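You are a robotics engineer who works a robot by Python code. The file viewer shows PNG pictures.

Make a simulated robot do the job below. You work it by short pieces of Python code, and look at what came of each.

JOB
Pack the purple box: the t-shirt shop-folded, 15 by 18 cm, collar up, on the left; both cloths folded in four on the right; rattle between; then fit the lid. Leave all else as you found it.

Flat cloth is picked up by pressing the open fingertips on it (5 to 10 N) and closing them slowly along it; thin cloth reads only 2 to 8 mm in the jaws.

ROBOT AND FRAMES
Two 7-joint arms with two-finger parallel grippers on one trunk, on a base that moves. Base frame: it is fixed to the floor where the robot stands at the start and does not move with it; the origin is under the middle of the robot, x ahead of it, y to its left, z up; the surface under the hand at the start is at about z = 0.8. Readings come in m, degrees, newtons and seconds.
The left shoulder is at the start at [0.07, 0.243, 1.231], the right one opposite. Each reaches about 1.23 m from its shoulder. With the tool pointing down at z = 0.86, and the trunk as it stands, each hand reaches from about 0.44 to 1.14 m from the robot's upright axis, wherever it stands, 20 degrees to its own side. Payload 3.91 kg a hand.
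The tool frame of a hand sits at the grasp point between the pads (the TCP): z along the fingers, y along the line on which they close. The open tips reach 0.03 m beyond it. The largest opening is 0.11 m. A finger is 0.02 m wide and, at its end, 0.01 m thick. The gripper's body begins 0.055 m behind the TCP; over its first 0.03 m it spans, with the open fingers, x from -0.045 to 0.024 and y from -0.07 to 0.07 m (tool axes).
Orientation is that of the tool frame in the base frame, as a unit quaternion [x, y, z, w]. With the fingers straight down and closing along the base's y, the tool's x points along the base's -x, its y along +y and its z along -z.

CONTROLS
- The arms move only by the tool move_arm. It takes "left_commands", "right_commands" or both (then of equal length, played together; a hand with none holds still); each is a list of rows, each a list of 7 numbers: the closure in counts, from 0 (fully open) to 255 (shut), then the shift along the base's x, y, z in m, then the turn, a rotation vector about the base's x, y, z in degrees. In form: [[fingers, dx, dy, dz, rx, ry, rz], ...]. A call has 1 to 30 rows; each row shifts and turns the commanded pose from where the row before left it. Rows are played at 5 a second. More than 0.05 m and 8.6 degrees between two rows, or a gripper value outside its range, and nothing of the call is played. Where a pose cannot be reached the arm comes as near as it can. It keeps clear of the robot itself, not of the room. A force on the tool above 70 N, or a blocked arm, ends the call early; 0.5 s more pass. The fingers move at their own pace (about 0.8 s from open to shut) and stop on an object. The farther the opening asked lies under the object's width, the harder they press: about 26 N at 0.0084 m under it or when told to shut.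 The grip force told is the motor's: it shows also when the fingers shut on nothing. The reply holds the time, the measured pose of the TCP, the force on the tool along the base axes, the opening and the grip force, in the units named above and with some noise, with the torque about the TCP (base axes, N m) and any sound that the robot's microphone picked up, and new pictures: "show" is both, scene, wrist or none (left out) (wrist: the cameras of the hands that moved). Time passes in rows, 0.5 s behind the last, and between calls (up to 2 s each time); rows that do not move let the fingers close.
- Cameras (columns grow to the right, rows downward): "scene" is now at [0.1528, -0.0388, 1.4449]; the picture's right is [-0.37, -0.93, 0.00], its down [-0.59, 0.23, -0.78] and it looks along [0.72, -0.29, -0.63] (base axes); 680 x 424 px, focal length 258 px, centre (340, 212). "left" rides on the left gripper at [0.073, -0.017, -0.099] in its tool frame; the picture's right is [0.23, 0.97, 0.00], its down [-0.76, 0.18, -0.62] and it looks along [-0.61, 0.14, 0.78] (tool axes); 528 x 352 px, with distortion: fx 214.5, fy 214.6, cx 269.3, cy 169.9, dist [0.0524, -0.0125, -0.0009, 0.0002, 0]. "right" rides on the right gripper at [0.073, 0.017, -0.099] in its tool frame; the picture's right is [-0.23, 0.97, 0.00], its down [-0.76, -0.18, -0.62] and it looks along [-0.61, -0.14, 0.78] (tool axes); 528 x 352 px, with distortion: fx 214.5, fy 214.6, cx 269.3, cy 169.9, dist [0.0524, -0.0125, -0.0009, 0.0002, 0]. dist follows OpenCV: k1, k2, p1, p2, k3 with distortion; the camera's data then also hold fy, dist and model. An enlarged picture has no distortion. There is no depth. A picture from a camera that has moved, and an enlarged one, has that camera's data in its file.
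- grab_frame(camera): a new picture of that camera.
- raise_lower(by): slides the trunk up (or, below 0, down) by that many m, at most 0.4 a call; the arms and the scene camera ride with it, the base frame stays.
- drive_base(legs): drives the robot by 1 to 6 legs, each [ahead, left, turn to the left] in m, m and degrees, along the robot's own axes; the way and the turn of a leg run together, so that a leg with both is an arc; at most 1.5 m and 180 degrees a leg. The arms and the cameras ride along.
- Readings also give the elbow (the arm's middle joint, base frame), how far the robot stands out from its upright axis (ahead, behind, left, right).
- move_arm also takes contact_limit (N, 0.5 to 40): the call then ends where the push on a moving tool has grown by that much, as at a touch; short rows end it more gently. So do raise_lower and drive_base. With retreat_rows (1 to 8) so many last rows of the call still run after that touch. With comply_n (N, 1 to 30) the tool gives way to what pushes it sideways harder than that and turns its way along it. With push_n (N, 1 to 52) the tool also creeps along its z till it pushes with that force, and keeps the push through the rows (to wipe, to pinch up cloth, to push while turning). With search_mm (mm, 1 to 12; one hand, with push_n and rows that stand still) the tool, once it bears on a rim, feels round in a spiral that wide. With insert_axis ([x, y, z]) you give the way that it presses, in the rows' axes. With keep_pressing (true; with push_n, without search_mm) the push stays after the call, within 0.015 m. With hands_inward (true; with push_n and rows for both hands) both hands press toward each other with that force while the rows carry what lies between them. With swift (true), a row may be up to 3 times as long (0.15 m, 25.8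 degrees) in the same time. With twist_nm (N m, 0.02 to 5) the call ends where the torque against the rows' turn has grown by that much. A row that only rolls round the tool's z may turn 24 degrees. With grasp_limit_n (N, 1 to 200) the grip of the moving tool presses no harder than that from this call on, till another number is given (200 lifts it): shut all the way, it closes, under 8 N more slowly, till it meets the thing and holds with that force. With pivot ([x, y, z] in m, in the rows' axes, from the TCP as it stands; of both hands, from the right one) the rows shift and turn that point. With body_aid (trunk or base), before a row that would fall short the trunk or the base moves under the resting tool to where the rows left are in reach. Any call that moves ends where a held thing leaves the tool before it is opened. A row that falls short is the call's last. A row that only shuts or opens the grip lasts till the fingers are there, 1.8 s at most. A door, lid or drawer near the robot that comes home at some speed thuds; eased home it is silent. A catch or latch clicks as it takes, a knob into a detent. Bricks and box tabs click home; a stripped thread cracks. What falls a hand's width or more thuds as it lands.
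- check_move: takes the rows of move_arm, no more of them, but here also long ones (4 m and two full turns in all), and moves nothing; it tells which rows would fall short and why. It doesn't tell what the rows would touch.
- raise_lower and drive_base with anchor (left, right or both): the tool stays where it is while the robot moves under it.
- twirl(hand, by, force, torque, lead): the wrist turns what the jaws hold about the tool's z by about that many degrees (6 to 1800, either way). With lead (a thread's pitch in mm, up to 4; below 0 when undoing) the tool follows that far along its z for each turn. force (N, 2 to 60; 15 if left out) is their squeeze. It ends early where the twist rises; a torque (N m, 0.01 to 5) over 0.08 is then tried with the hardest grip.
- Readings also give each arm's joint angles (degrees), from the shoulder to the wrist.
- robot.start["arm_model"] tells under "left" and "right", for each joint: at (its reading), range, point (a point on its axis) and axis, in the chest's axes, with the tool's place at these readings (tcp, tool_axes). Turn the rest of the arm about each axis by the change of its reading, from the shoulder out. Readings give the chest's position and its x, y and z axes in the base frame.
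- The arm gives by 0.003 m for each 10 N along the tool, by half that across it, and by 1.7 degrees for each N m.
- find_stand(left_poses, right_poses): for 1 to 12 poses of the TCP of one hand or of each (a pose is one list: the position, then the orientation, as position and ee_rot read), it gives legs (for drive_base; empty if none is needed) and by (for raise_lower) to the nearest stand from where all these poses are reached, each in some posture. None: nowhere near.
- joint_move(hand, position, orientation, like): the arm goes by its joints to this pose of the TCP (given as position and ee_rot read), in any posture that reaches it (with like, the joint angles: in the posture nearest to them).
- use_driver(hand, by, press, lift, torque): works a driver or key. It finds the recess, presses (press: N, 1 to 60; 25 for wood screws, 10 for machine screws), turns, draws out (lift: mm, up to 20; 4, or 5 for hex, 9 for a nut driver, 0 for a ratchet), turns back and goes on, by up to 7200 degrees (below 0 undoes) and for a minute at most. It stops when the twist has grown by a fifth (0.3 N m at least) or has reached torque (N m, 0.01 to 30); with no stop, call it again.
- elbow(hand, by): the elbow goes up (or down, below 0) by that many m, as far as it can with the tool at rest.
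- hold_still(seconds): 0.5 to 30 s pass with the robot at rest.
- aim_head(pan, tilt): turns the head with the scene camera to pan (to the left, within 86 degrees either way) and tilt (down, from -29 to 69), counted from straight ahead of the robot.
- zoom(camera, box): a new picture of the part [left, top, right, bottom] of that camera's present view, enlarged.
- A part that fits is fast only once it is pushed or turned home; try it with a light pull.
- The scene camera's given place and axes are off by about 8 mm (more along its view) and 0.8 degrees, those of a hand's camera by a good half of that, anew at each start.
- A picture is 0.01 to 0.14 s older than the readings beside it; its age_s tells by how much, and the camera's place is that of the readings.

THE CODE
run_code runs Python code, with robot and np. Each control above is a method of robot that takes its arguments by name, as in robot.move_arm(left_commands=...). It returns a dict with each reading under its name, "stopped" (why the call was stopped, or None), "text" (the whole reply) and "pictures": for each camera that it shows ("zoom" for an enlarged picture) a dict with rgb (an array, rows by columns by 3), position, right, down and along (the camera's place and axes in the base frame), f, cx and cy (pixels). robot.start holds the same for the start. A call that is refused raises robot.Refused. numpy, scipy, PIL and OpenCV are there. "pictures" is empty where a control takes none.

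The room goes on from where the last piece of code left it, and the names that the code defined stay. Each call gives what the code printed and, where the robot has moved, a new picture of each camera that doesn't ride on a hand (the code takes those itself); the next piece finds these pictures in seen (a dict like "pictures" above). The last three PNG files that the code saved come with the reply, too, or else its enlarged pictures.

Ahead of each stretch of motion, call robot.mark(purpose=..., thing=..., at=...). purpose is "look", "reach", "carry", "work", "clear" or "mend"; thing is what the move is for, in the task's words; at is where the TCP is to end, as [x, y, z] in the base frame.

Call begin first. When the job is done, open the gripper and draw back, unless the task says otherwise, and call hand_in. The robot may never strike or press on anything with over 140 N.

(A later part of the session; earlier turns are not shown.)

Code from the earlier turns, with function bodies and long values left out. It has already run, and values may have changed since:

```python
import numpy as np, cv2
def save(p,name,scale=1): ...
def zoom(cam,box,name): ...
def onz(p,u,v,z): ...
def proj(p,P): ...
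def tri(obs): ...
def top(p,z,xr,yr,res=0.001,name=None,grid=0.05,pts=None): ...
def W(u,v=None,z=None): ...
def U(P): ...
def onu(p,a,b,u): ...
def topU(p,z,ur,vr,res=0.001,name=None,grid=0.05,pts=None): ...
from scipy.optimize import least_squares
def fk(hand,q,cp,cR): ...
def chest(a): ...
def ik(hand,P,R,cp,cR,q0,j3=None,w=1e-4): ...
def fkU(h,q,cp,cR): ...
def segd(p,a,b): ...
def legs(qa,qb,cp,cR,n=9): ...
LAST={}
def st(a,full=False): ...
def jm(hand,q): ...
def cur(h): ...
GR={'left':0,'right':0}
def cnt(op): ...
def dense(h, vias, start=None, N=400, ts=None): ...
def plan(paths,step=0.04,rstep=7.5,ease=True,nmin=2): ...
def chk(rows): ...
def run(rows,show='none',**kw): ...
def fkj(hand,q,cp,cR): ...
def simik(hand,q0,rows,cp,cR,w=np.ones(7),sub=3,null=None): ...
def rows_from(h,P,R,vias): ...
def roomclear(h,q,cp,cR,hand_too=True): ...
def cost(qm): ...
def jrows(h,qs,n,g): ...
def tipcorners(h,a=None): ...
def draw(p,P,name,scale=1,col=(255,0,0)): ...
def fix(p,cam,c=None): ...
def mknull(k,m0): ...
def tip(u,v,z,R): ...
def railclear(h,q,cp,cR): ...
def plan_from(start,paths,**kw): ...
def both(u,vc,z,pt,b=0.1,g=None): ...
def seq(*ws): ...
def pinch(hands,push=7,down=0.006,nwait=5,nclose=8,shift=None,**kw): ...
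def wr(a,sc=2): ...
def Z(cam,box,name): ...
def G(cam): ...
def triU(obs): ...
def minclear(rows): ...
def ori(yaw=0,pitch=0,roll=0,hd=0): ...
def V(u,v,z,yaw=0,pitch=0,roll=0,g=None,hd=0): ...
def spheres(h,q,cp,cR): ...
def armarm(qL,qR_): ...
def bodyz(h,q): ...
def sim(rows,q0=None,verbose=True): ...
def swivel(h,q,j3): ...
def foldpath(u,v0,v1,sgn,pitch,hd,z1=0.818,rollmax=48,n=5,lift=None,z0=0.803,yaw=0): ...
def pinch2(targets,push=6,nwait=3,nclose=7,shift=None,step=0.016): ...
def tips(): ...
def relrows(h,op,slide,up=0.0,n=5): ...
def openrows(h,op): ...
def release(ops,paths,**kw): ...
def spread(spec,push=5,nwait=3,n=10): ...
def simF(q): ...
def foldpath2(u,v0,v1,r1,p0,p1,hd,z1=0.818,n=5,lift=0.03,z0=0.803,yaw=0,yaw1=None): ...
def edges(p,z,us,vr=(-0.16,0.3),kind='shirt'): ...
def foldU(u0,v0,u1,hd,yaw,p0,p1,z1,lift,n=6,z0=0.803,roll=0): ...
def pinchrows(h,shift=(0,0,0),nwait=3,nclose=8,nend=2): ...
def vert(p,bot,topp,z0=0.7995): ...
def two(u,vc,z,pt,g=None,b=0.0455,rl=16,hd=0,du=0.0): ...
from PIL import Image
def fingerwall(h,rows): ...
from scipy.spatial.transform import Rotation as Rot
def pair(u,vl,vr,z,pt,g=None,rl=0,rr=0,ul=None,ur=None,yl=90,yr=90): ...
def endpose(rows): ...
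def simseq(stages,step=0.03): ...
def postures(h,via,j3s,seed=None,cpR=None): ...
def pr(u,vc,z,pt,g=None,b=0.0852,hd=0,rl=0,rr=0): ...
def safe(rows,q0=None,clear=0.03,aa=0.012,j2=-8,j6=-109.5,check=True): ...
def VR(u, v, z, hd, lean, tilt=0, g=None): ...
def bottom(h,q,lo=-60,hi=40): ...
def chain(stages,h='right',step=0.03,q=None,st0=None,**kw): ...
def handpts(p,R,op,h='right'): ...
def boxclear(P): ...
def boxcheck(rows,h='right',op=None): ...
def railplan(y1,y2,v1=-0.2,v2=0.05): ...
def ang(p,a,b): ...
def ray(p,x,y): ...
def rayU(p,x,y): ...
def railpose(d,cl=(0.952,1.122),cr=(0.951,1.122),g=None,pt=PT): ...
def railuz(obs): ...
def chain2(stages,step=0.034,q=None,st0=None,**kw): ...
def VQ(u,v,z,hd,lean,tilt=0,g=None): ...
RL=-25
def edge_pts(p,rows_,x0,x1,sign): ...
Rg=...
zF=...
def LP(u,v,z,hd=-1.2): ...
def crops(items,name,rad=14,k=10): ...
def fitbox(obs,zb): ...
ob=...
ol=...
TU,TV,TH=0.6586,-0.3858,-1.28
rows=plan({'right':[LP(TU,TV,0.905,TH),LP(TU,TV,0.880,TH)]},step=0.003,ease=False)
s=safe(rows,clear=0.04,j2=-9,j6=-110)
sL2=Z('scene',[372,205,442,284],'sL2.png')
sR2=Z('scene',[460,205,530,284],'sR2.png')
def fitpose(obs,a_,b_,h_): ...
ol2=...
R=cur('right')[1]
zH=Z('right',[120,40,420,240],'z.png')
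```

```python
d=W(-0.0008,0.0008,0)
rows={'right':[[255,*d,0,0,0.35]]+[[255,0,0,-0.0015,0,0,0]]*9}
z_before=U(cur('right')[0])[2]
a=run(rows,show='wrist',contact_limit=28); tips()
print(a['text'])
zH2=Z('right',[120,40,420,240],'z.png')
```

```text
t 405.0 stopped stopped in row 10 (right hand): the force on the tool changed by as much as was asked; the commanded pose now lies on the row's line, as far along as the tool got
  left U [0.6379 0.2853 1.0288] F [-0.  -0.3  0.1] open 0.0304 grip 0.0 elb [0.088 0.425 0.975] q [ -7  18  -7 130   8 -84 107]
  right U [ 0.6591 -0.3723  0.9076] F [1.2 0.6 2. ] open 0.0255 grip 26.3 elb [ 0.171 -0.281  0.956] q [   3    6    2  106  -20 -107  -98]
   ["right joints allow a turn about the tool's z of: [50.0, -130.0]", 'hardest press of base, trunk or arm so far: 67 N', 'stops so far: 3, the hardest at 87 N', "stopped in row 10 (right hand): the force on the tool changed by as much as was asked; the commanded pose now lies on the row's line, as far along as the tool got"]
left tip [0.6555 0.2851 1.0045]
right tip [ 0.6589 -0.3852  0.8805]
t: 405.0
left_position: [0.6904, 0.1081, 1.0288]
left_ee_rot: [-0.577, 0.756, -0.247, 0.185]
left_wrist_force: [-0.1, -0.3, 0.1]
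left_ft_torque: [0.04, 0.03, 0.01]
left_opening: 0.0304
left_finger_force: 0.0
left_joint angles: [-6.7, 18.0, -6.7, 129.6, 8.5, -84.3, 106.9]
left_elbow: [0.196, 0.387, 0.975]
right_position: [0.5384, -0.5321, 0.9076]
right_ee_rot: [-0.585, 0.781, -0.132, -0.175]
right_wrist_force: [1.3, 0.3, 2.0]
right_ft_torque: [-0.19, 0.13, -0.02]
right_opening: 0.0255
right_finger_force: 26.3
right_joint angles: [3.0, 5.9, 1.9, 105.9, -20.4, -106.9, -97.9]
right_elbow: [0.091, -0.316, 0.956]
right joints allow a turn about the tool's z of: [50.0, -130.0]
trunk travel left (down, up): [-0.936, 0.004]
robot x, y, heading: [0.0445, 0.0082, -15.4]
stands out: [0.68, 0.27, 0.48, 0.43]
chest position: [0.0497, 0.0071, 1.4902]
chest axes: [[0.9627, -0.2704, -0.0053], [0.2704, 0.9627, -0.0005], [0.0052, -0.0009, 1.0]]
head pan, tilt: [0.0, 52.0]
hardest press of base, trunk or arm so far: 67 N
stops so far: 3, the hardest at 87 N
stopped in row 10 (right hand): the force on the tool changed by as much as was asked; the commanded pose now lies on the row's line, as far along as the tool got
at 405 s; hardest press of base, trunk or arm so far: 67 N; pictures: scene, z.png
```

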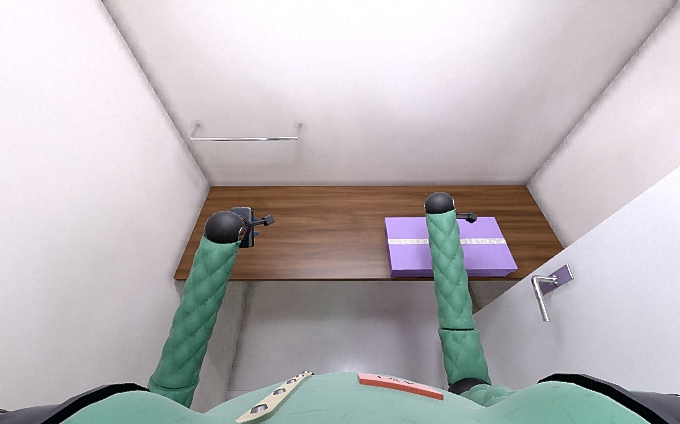

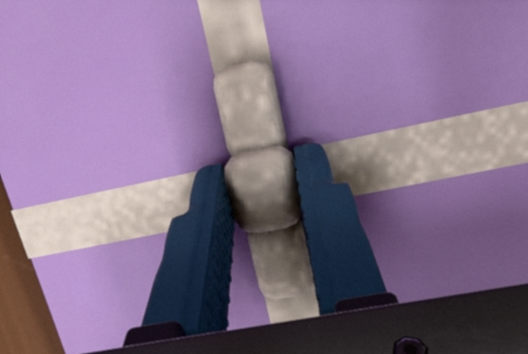

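```python
sL3=Z('scene',[372,205,442,284],'sL3.png'); sR3=Z('scene',[460,205,530,284],'sR3.png')
a=run({'right':[[255,0,0,0.0013,0,0,0]]*3+[[255,0,0,0,0,0,0]]*3},contact_limit=6); tips()
print([l for l in a['text'].split('\n') if 'force' in l or 'sound' in l])
sL4=Z('scene',[372,205,442,284],'sL4.png'); sR4=Z('scene',[460,205,530,284],'sR4.png')
crops([(sL3,260,344),(sL3,251,384),(sR3,462,345),(sR3,396,381),(sL4,260,344),(sL4,251,384),(sR4,462,345),(sR4,396,381)],'c.png')
```

```text
t 406.3 stopped None
  left U [0.6375 0.285  1.0291] F [ 0.4 -0.4  0.1] open 0.0304 grip 0.0 elb [0.088 0.425 0.975] q [ -7  18  -7 130   8 -84 107]
  right U [ 0.659  -0.3728  0.9106] F [-0.3  0.  -1.4] open 0.0255 grip 25.7 elb [ 0.172 -0.282  0.956] q [   3    6    2  106  -20 -107  -98]
   ["right joints allow a turn about the tool's z of: [50.0, -130.0]", 'hardest press of base, trunk or arm so far: 67 N', 'stops so far: 3, the hardest at 87 N']
left tip [0.6551 0.2848 1.0048]
right tip [ 0.6588 -0.3855  0.8834]
['left_wrist_force: [0.3, -0.5, 0.1]', 'left_mean force: [0.11, -0.41, 0.16]', 'left_finger_force: 0.0', 'right_wrist_force: [-0.3, 0.1, -1.4]', 'right_mean force: [-0.22, 0.08, -1.39]', 'right_finger_force: 25.7']
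at 406 s; hardest press of base, trunk or arm so far: 67 N; pictures: scene, sL4.png, sR4.png, c.png
```

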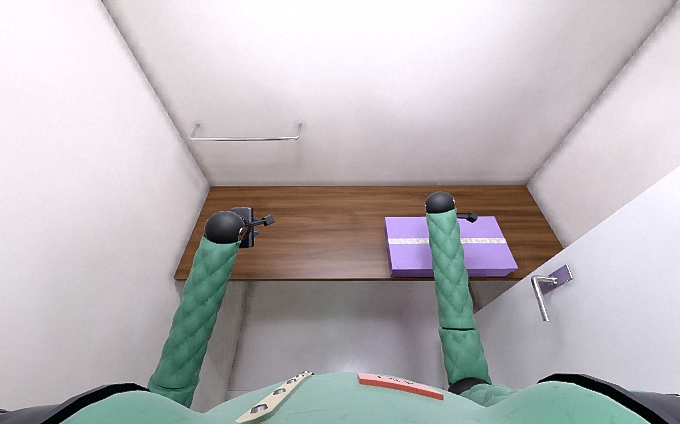

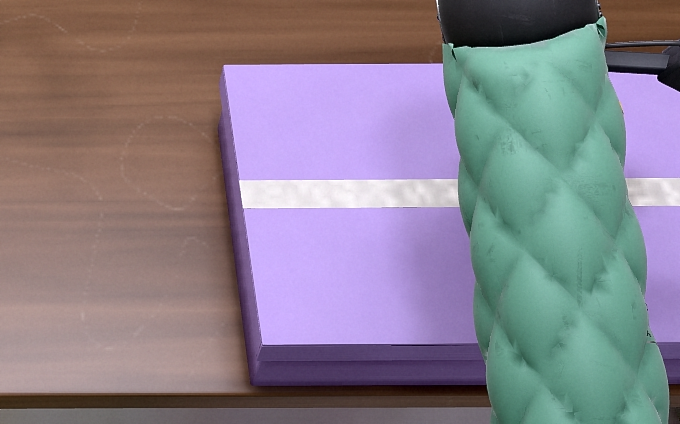

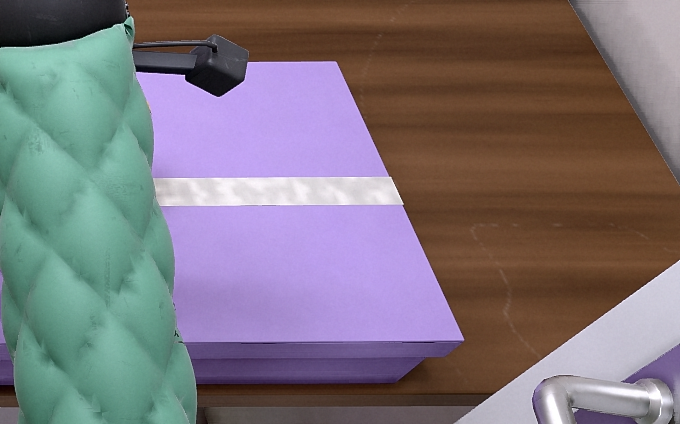

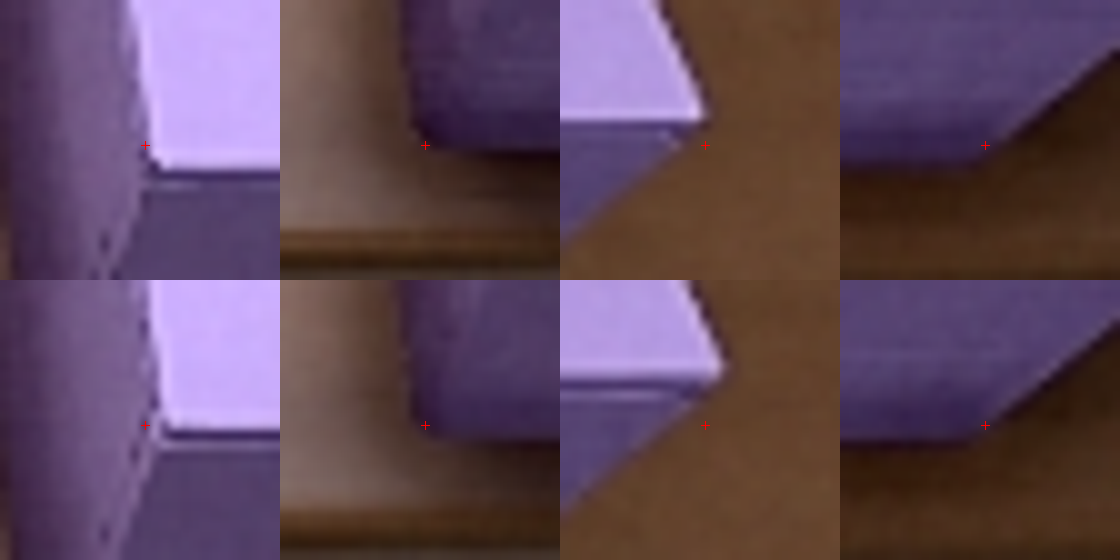

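```python
a=run({'right':[[255,0,0,-0.0015,0,0,0]]*2},contact_limit=4)
try:
    a=run({'right':[[255,0,0,0,0,0,0]]*8},push_n=47,insert_axis=[0,0,-1])
except robot.Refused as e:
    print('refused',e)
tips(); print([l for l in a['text'].split('\n') if l.startswith('right') and ('force' in l or 'torque' in l) or 'sound' in l or 'click' in l or 'push' in l or 'heard' in l])
sL5=Z('scene',[372,205,442,284],'sL5.png'); sR5=Z('scene',[460,205,530,284],'sR5.png')
crops([(sL3,260,344),(sL3,251,384),(sR3,462,345),(sR3,396,381),(sL5,260,344),(sL5,251,384),(sR5,462,345),(sR5,396,381)],'c.png')
zH3=Z('right',[120,40,420,240],'z.png')
```

```text
t 407.0 stopped None
  left U [0.6374 0.2851 1.0291] F [ 0.3 -0.2  0. ] open 0.0304 grip 0.1 elb [0.088 0.425 0.975] q [ -7  18  -7 130   8 -84 107]
  right U [ 0.6588 -0.3724  0.9077] F [-0.4 -0.2 -0.9] open 0.0255 grip 25.5 elb [ 0.171 -0.282  0.956] q [   3    6    2  106  -20 -107  -98]
   ["right joints allow a turn about the tool's z of: [50.0, -130.0]", 'hardest press of base, trunk or arm so far: 67 N', 'stops so far: 3, the hardest at 87 N']
t 408.9 stopped None
  left U [0.6368 0.2862 1.0285] F [ 0.2 -0.5  0. ] open 0.0304 grip 0.0 elb [0.09  0.423 0.974] q [ -6  18  -7 129   8 -84 107]
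  right U [ 0.659  -0.3713  0.9027] F [-9.1 -3.8 44.3] open 0.0257 grip 25.5 elb [ 0.173 -0.282  0.957] q [   3    6    2  104  -20 -106  -97]
   ["right joints allow a turn about the tool's z of: [50.0, -130.0]", 'hardest press of base, trunk or arm so far: 67 N', 'stops so far: 3, the hardest at 87 N']
left tip [0.6545 0.2859 1.0043]
right tip [ 0.6588 -0.3843  0.8757]
['right_wrist_force: [-9.8, -1.3, 44.3]', 'right_mean force: [-4.53, -1.17, 33.48]', 'right_ft_torque: [-0.27, 0.32, -0.05]', 'right_finger_force: 25.5']
at 409 s; hardest press of base, trunk or arm so far: 67 N; pictures: scene, sR5.png, c.png, z.png
```

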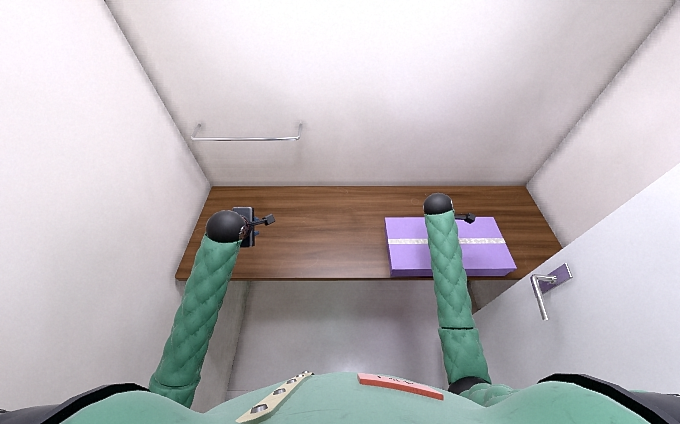

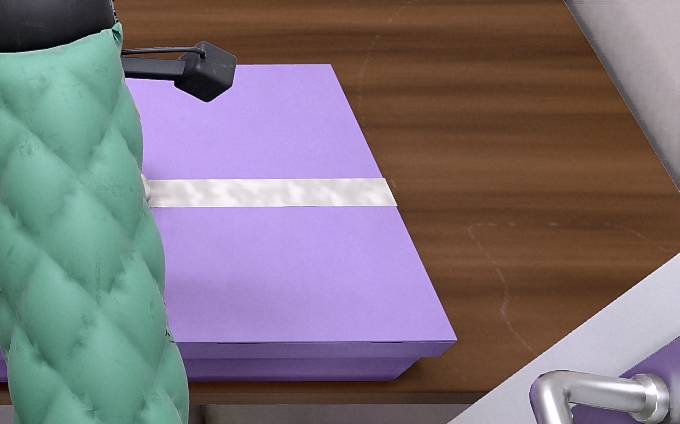

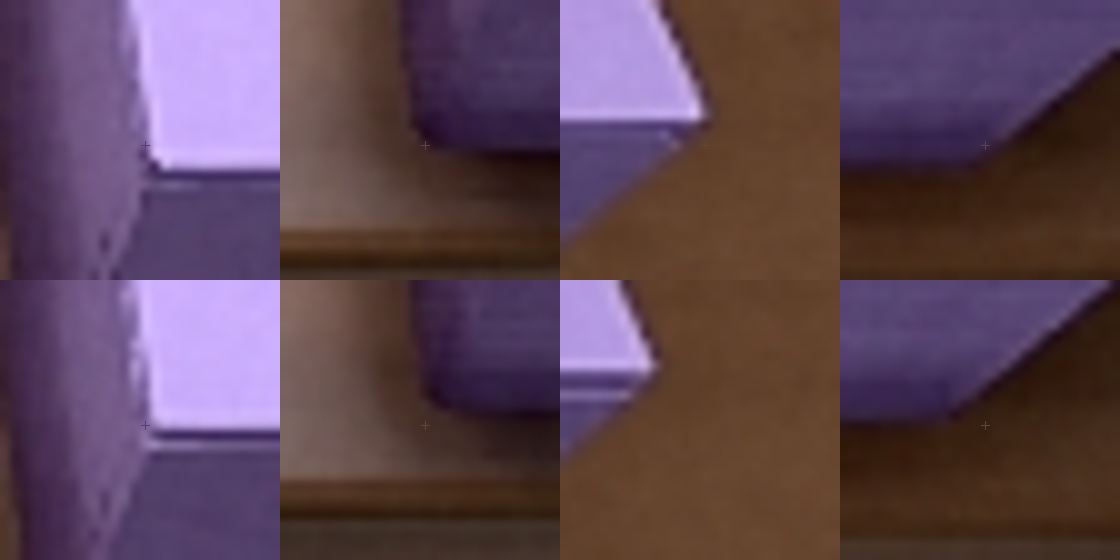

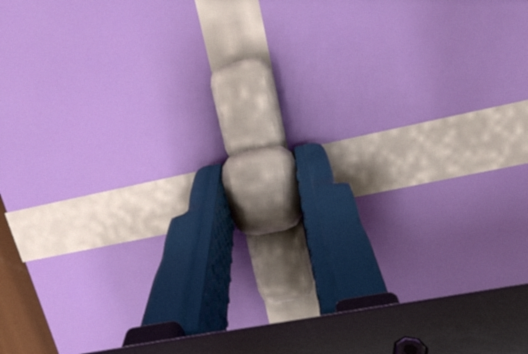

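```python
a=run({'right':[[255,0,0,0.003,0,0,0]]*5+[[255,0,0,0,0,0,0]]*2}); tips()
print([l for l in a['text'].split('\n') if l.startswith('right') and ('force' in l or 'torque' in l) or 'sound' in l or 'click' in l or 'heard' in l])
```

```text
t 410.4 stopped None
  left U [0.6376 0.2857 1.0292] F [ 0.3 -0.2  0.4] open 0.0304 grip 0.1 elb [0.088 0.425 0.975] q [ -7  18  -7 130   8 -84 107]
  right U [ 0.6592 -0.3712  0.9034] F [2.7 1.  5.9] open 0.0257 grip 26.2 elb [ 0.17  -0.284  0.956] q [   3    6    1  105  -20 -107  -97]
   ["right joints allow a turn about the tool's z of: [50.0, -130.0]", 'hardest press of base, trunk or arm so far: 67 N', 'stops so far: 3, the hardest at 87 N']
left tip [0.6552 0.2855 1.0049]
right tip [ 0.6589 -0.3841  0.8763]
['right_wrist_force: [2.9, 0.3, 5.9]', 'right_mean force: [1.92, 0.32, 6.51]', 'right_ft_torque: [-0.23, 0.12, -0.07]', 'right_finger_force: 26.2']
at 410 s; hardest press of base, trunk or arm so far: 67 N; pictures: scene
```

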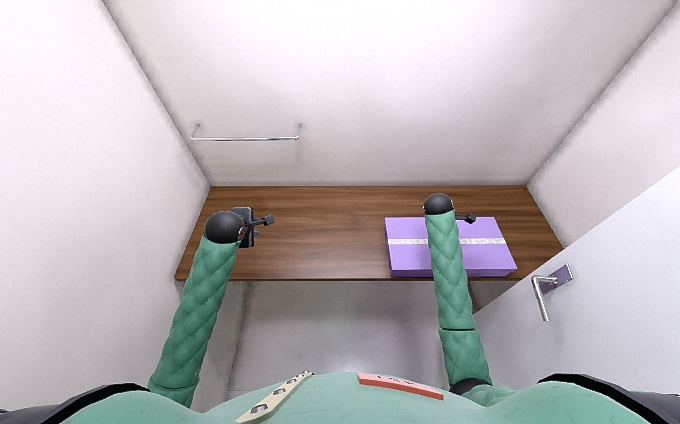

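```python
sL6=Z('scene',[372,205,442,284],'sL6.png'); sR6=Z('scene',[460,205,530,284],'sR6.png')
zH4=Z('right',[120,40,420,240],'z0.png')
a=run({'right':[[255,0,0,0.0018,0,0,0]]*3+[[255,0,0,0,0,0,0]]*3}); tips()
print([l for l in a['text'].split('\n') if l.startswith('right') and ('force' in l or 'torque' in l) or 'sound' in l or 'click' in l or 'heard' in l])
sL7=Z('scene',[372,205,442,284],'sL7.png'); sR7=Z('scene',[460,205,530,284],'sR7.png')
crops([(sL3,260,344),(sL3,251,384),(sR3,462,345),(sR3,396,381),(sL6,260,344),(sL6,251,384),(sR6,462,345),(sR6,396,381),(sL7,260,344),(sL7,251,384),(sR7,462,345),(sR7,396,381)],'c.png')
Image.fromarray(np.concatenate([zH2['rgb'],zH4['rgb']],0)).save('z.png')
```

```text
t 411.7 stopped None
  left U [0.6375 0.285  1.0294] F [ 0.2 -0.6  0.2] open 0.0304 grip 0.1 elb [0.088 0.425 0.975] q [ -7  18  -7 130   8 -84 107]
  right U [ 0.658  -0.3727  0.9056] F [-0.2 -0.1 -1.3] open 0.0257 grip 26.1 elb [ 0.17  -0.285  0.956] q [   3    6    2  106  -20 -107  -97]
   ["right joints allow a turn about the tool's z of: [50.0, -130.0]", 'hardest press of base, trunk or arm so far: 67 N', 'stops so far: 3, the hardest at 87 N']
left tip [0.6552 0.2848 1.0052]
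right tip [ 0.6579 -0.3854  0.8784]
['right_wrist_force: [-0.2, -0.1, -1.3]', 'right_mean force: [-0.24, -0.14, -1.23]', 'right_ft_torque: [0.01, -0.03, -0.01]', 'right_finger_force: 26.1']
at 412 s; hardest press of base, trunk or arm so far: 67 N; pictures: scene, sR7.png, c.png, z.png
```

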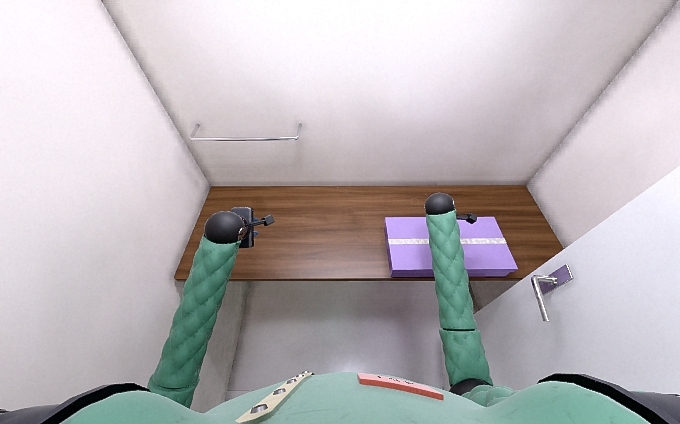

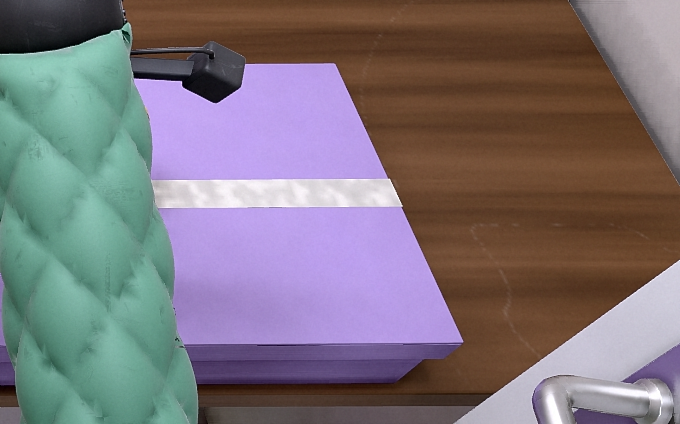

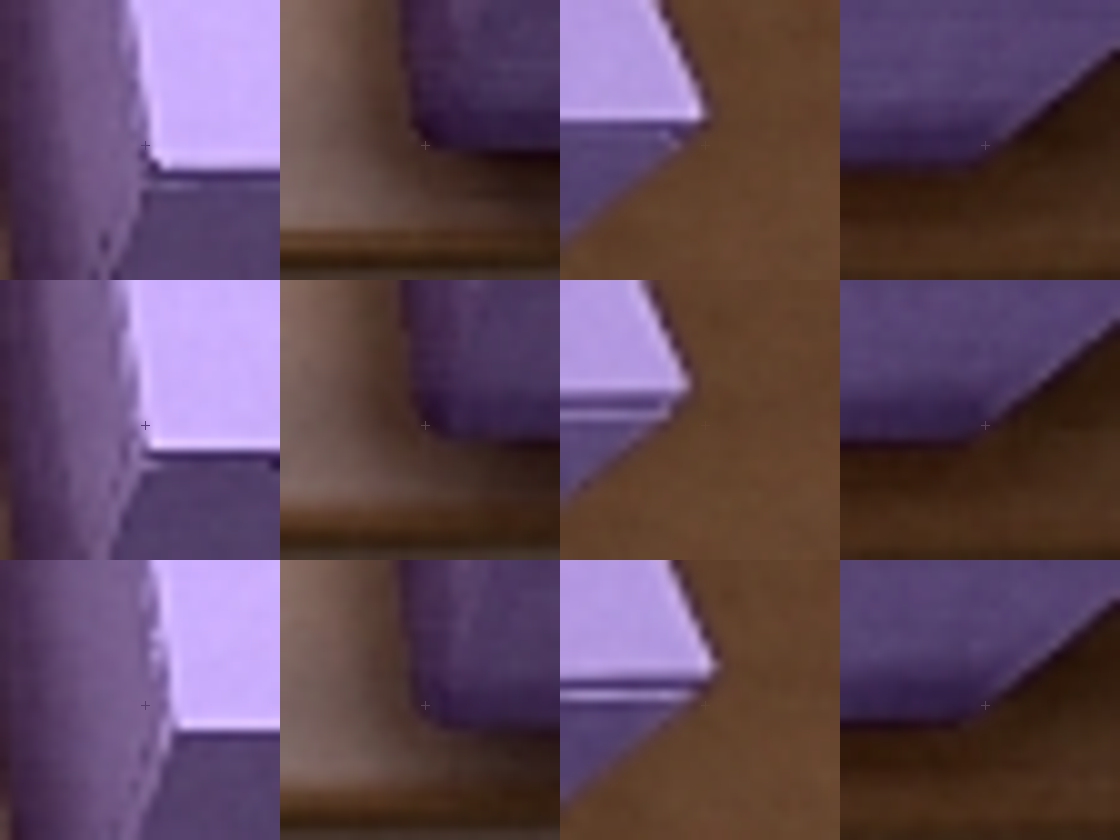

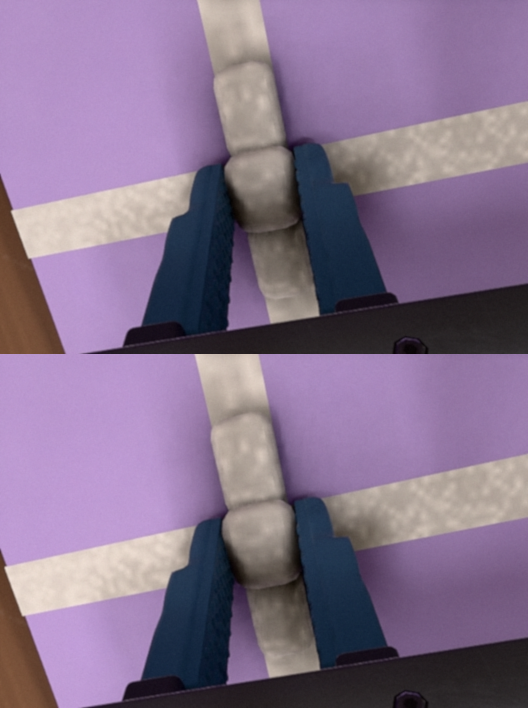

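```python
a=run({'right':[[255,0,0,-0.001,0,0,0]]*4},contact_limit=3); tips()
g60=round(cnt(0.055))
sv=dict(GR); GR['right']=g60
r1=plan({'right':[V(0.658,-0.380,0.900,90,2,RL,g60,-1.0),V(0.655,-0.365,0.94,90,14,-22,g60,-1.0),V(0.625,-0.32,1.04,90,36,-12,g60,-1.0)]},step=0.035,rstep=8)
GR.update(sv)
rows={'right':[[g60,0,0,0,0,0,0]]+r1['right']}
s=safe(rows,clear=0.045,j2=-8,j6=-109)
if s['ok']:
    robot.mark(purpose="clear",thing="lid",at=W(0.608,-0.314,1.064).tolist())
    a=run(rows,show='wrist',grasp_limit_n=200); wr(a); tips()
    sL8=Z('scene',[372,205,442,284],'sL8.png'); sR8=Z('scene',[460,205,530,284],'sR8.png')
```

```text
t 413.2 stopped stopped in row 4 (right hand): the force on the tool changed by as much as was asked; the commanded pose now lies on the row's line, as far along as the tool got
  left U [0.6377 0.285  1.029 ] F [ 0.3 -0.1  0.2] open 0.0304 grip 0.0 elb [0.088 0.425 0.975] q [ -7  18  -7 130   8 -84 107]
  right U [ 0.658  -0.3726  0.904 ] F [-0.1  0.2 -0.3] open 0.0257 grip 26.3 elb [ 0.169 -0.286  0.956] q [   3    6    2  106  -20 -107  -97]
   ["right joints allow a turn about the tool's z of: [50.0, -130.0]", 'hardest press of base, trunk or arm so far: 67 N', 'stops so far: 3, the hardest at 87 N', "stopped in row 4 (right hand): the force on the tool changed by as much as was asked; the commanded pose now lies on the row's line, as far along as the tool got"]
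left tip [0.6553 0.2848 1.0047]
right tip [ 0.6578 -0.3855  0.8769]
right arm 0.132 @0 [ 0.17 -0.28  0.96] rail 0.464 body over table/box 0.075 umax 0.725 vmax -0.252 end q [ -8   2   6 134  -4 -89 -99] j2min 2 j6min -107
  arm-arm 0.424 @3 of 8
8 rows: every row is in reach
  OK
t 415.8 stopped None
  left U [0.6378 0.2855 1.0287] F [ 0.3 -0.1  0. ] open 0.0304 grip 0.1 elb [0.089 0.424 0.975] q [ -7  18  -7 129   8 -84 107]
  right U [ 0.6078 -0.3141  1.0638] F [-0.2 -0.1  0.1] open 0.0546 grip 0.0 elb [ 0.068 -0.255  0.951] q [ -8   3   6 134  -4 -89 -99]
   ["right joints allow a turn about the tool's z of: [20.0, -150.0]", 'hardest press of base, trunk or arm so far: 67 N', 'stops so far: 3, the hardest at 87 N']
left tip [0.6554 0.2853 1.0044]
right tip [ 0.6254 -0.3194  1.0401]
at 416 s; hardest press of base, trunk or arm so far: 67 N; pictures: scene, r.png, sL8.png, sR8.png
```

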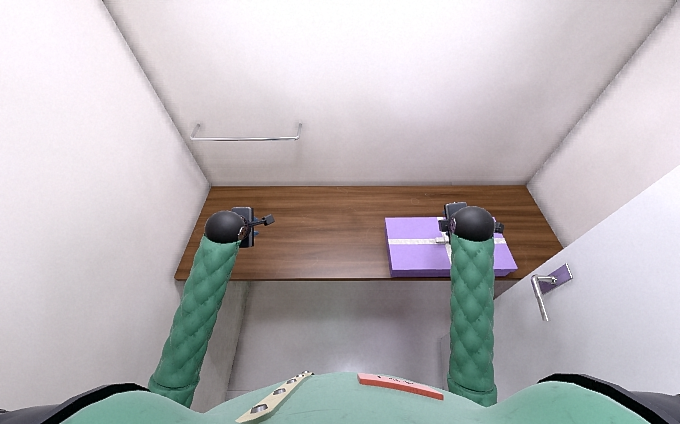

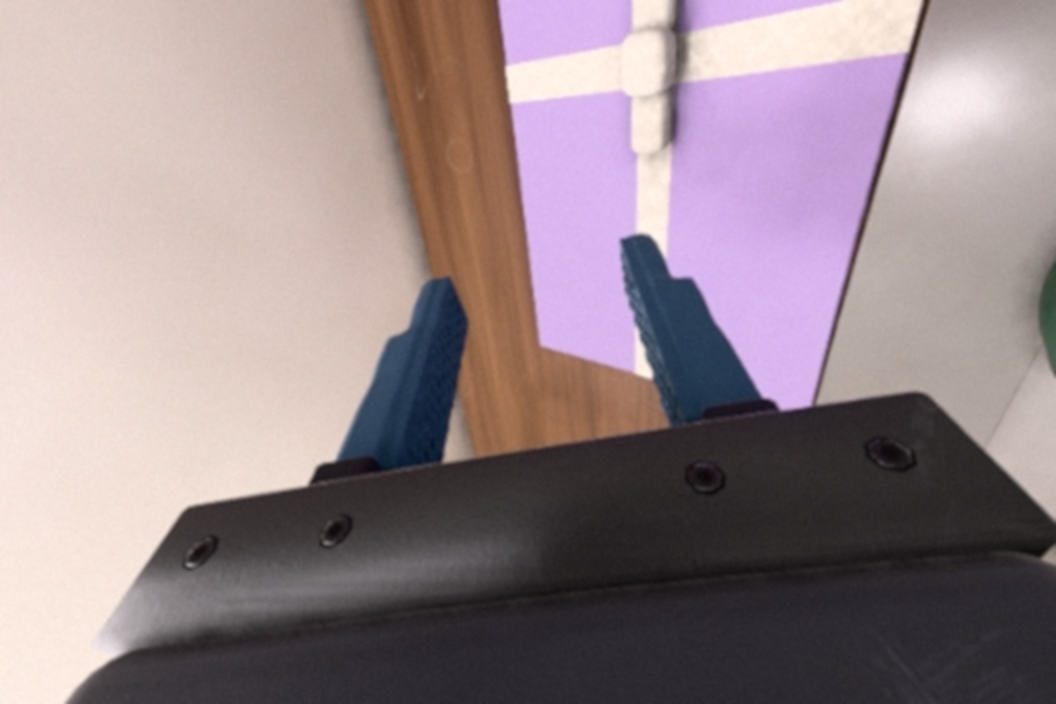

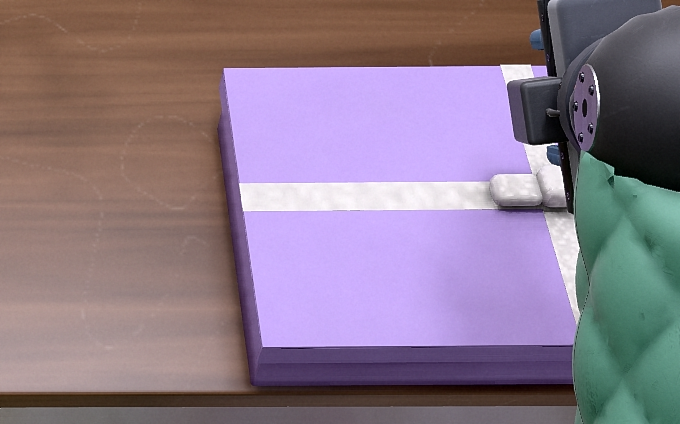

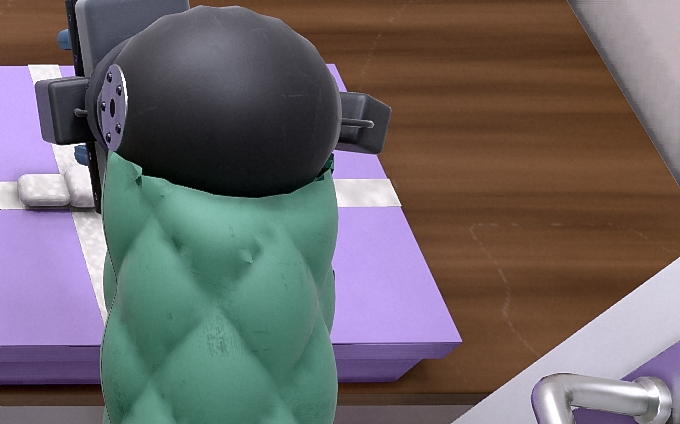

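```python
def corner(p,x,y,kx,ky,rad=7):
    im=p['rgb'][y-rad:y+rad+1,x-rad:x+rad+1].astype(float); m=im[...,2]>215
    yy,xx=np.nonzero(m); i=np.argmax(kx*xx+ky*yy); return x-rad+xx[i]+0.5*np.sign(kx),y-rad+yy[i]+0.5*np.sign(ky)
c=[corner(sL8,262,347,-1,1),corner(sL8,224,68,-1,-1),corner(sR8,461,342,1,1),corner(sR8,334,64,1,-1)]; print(c)
o8=[(sL8,*c[0],-1,1,1),(sL8,*c[1],1,1,1),(sR8,*c[2],-1,-1,1),(sR8,*c[3],1,-1,1)]
print('lid',*fitpose(o8,0.1107,0.2156,0.0246)); print('box',*fitpose(ob,0.1053,0.21,0.0699))
crops([(sL8,262,347),(sL8,224,68),(sR8,461,342),(sR8,334,64),(sL8,251,384),(sR8,396,381)],'c.png')
```

```text
[(np.float64(262.5), np.float64(346.5)), (np.float64(223.5), np.float64(67.5)), (np.float64(461.5), np.float64(340.5)), (np.float64(333.5), np.float64(63.5))]
lid [ 0.6715 -0.3882  0.8665 -0.3274 -0.386  -0.4781] [ 0.2 -0.3 -0.3  0.2 -0.1  0.2  0.1 -0.2]
box [ 0.6697 -0.3862  0.8671 -0.6419 -0.5197 -0.5172] [ 0.2  0.3 -0.3 -0.3 -0.5  0.1  0.1  0.5  0.  -0.1 -0.1 -0.1  0.6 -0.4]
at 416 s; hardest press of base, trunk or arm so far: 67 N; pictures: c.png
```

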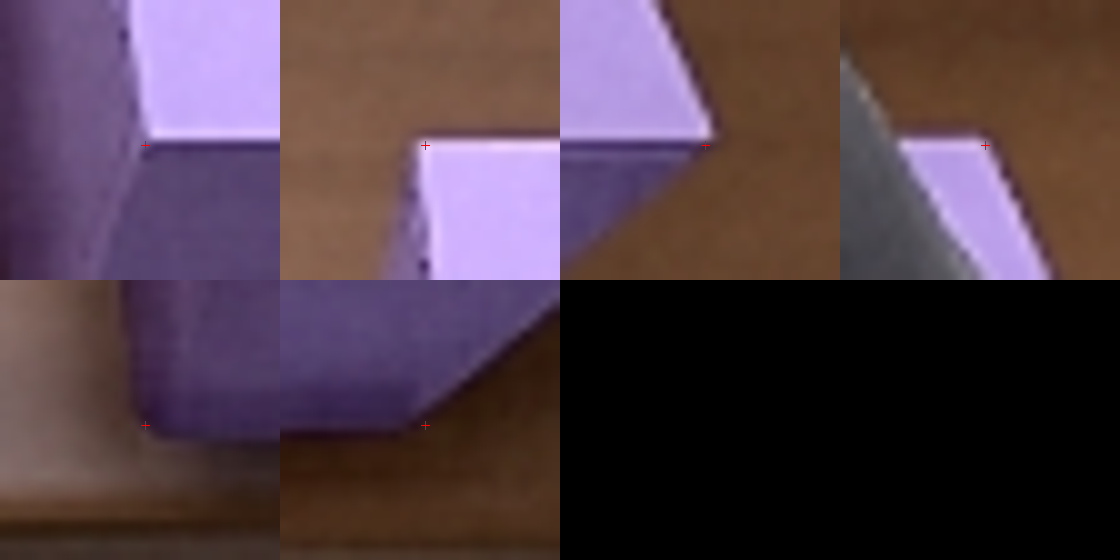

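Request:
hand_in()

```text
Handed in.
```

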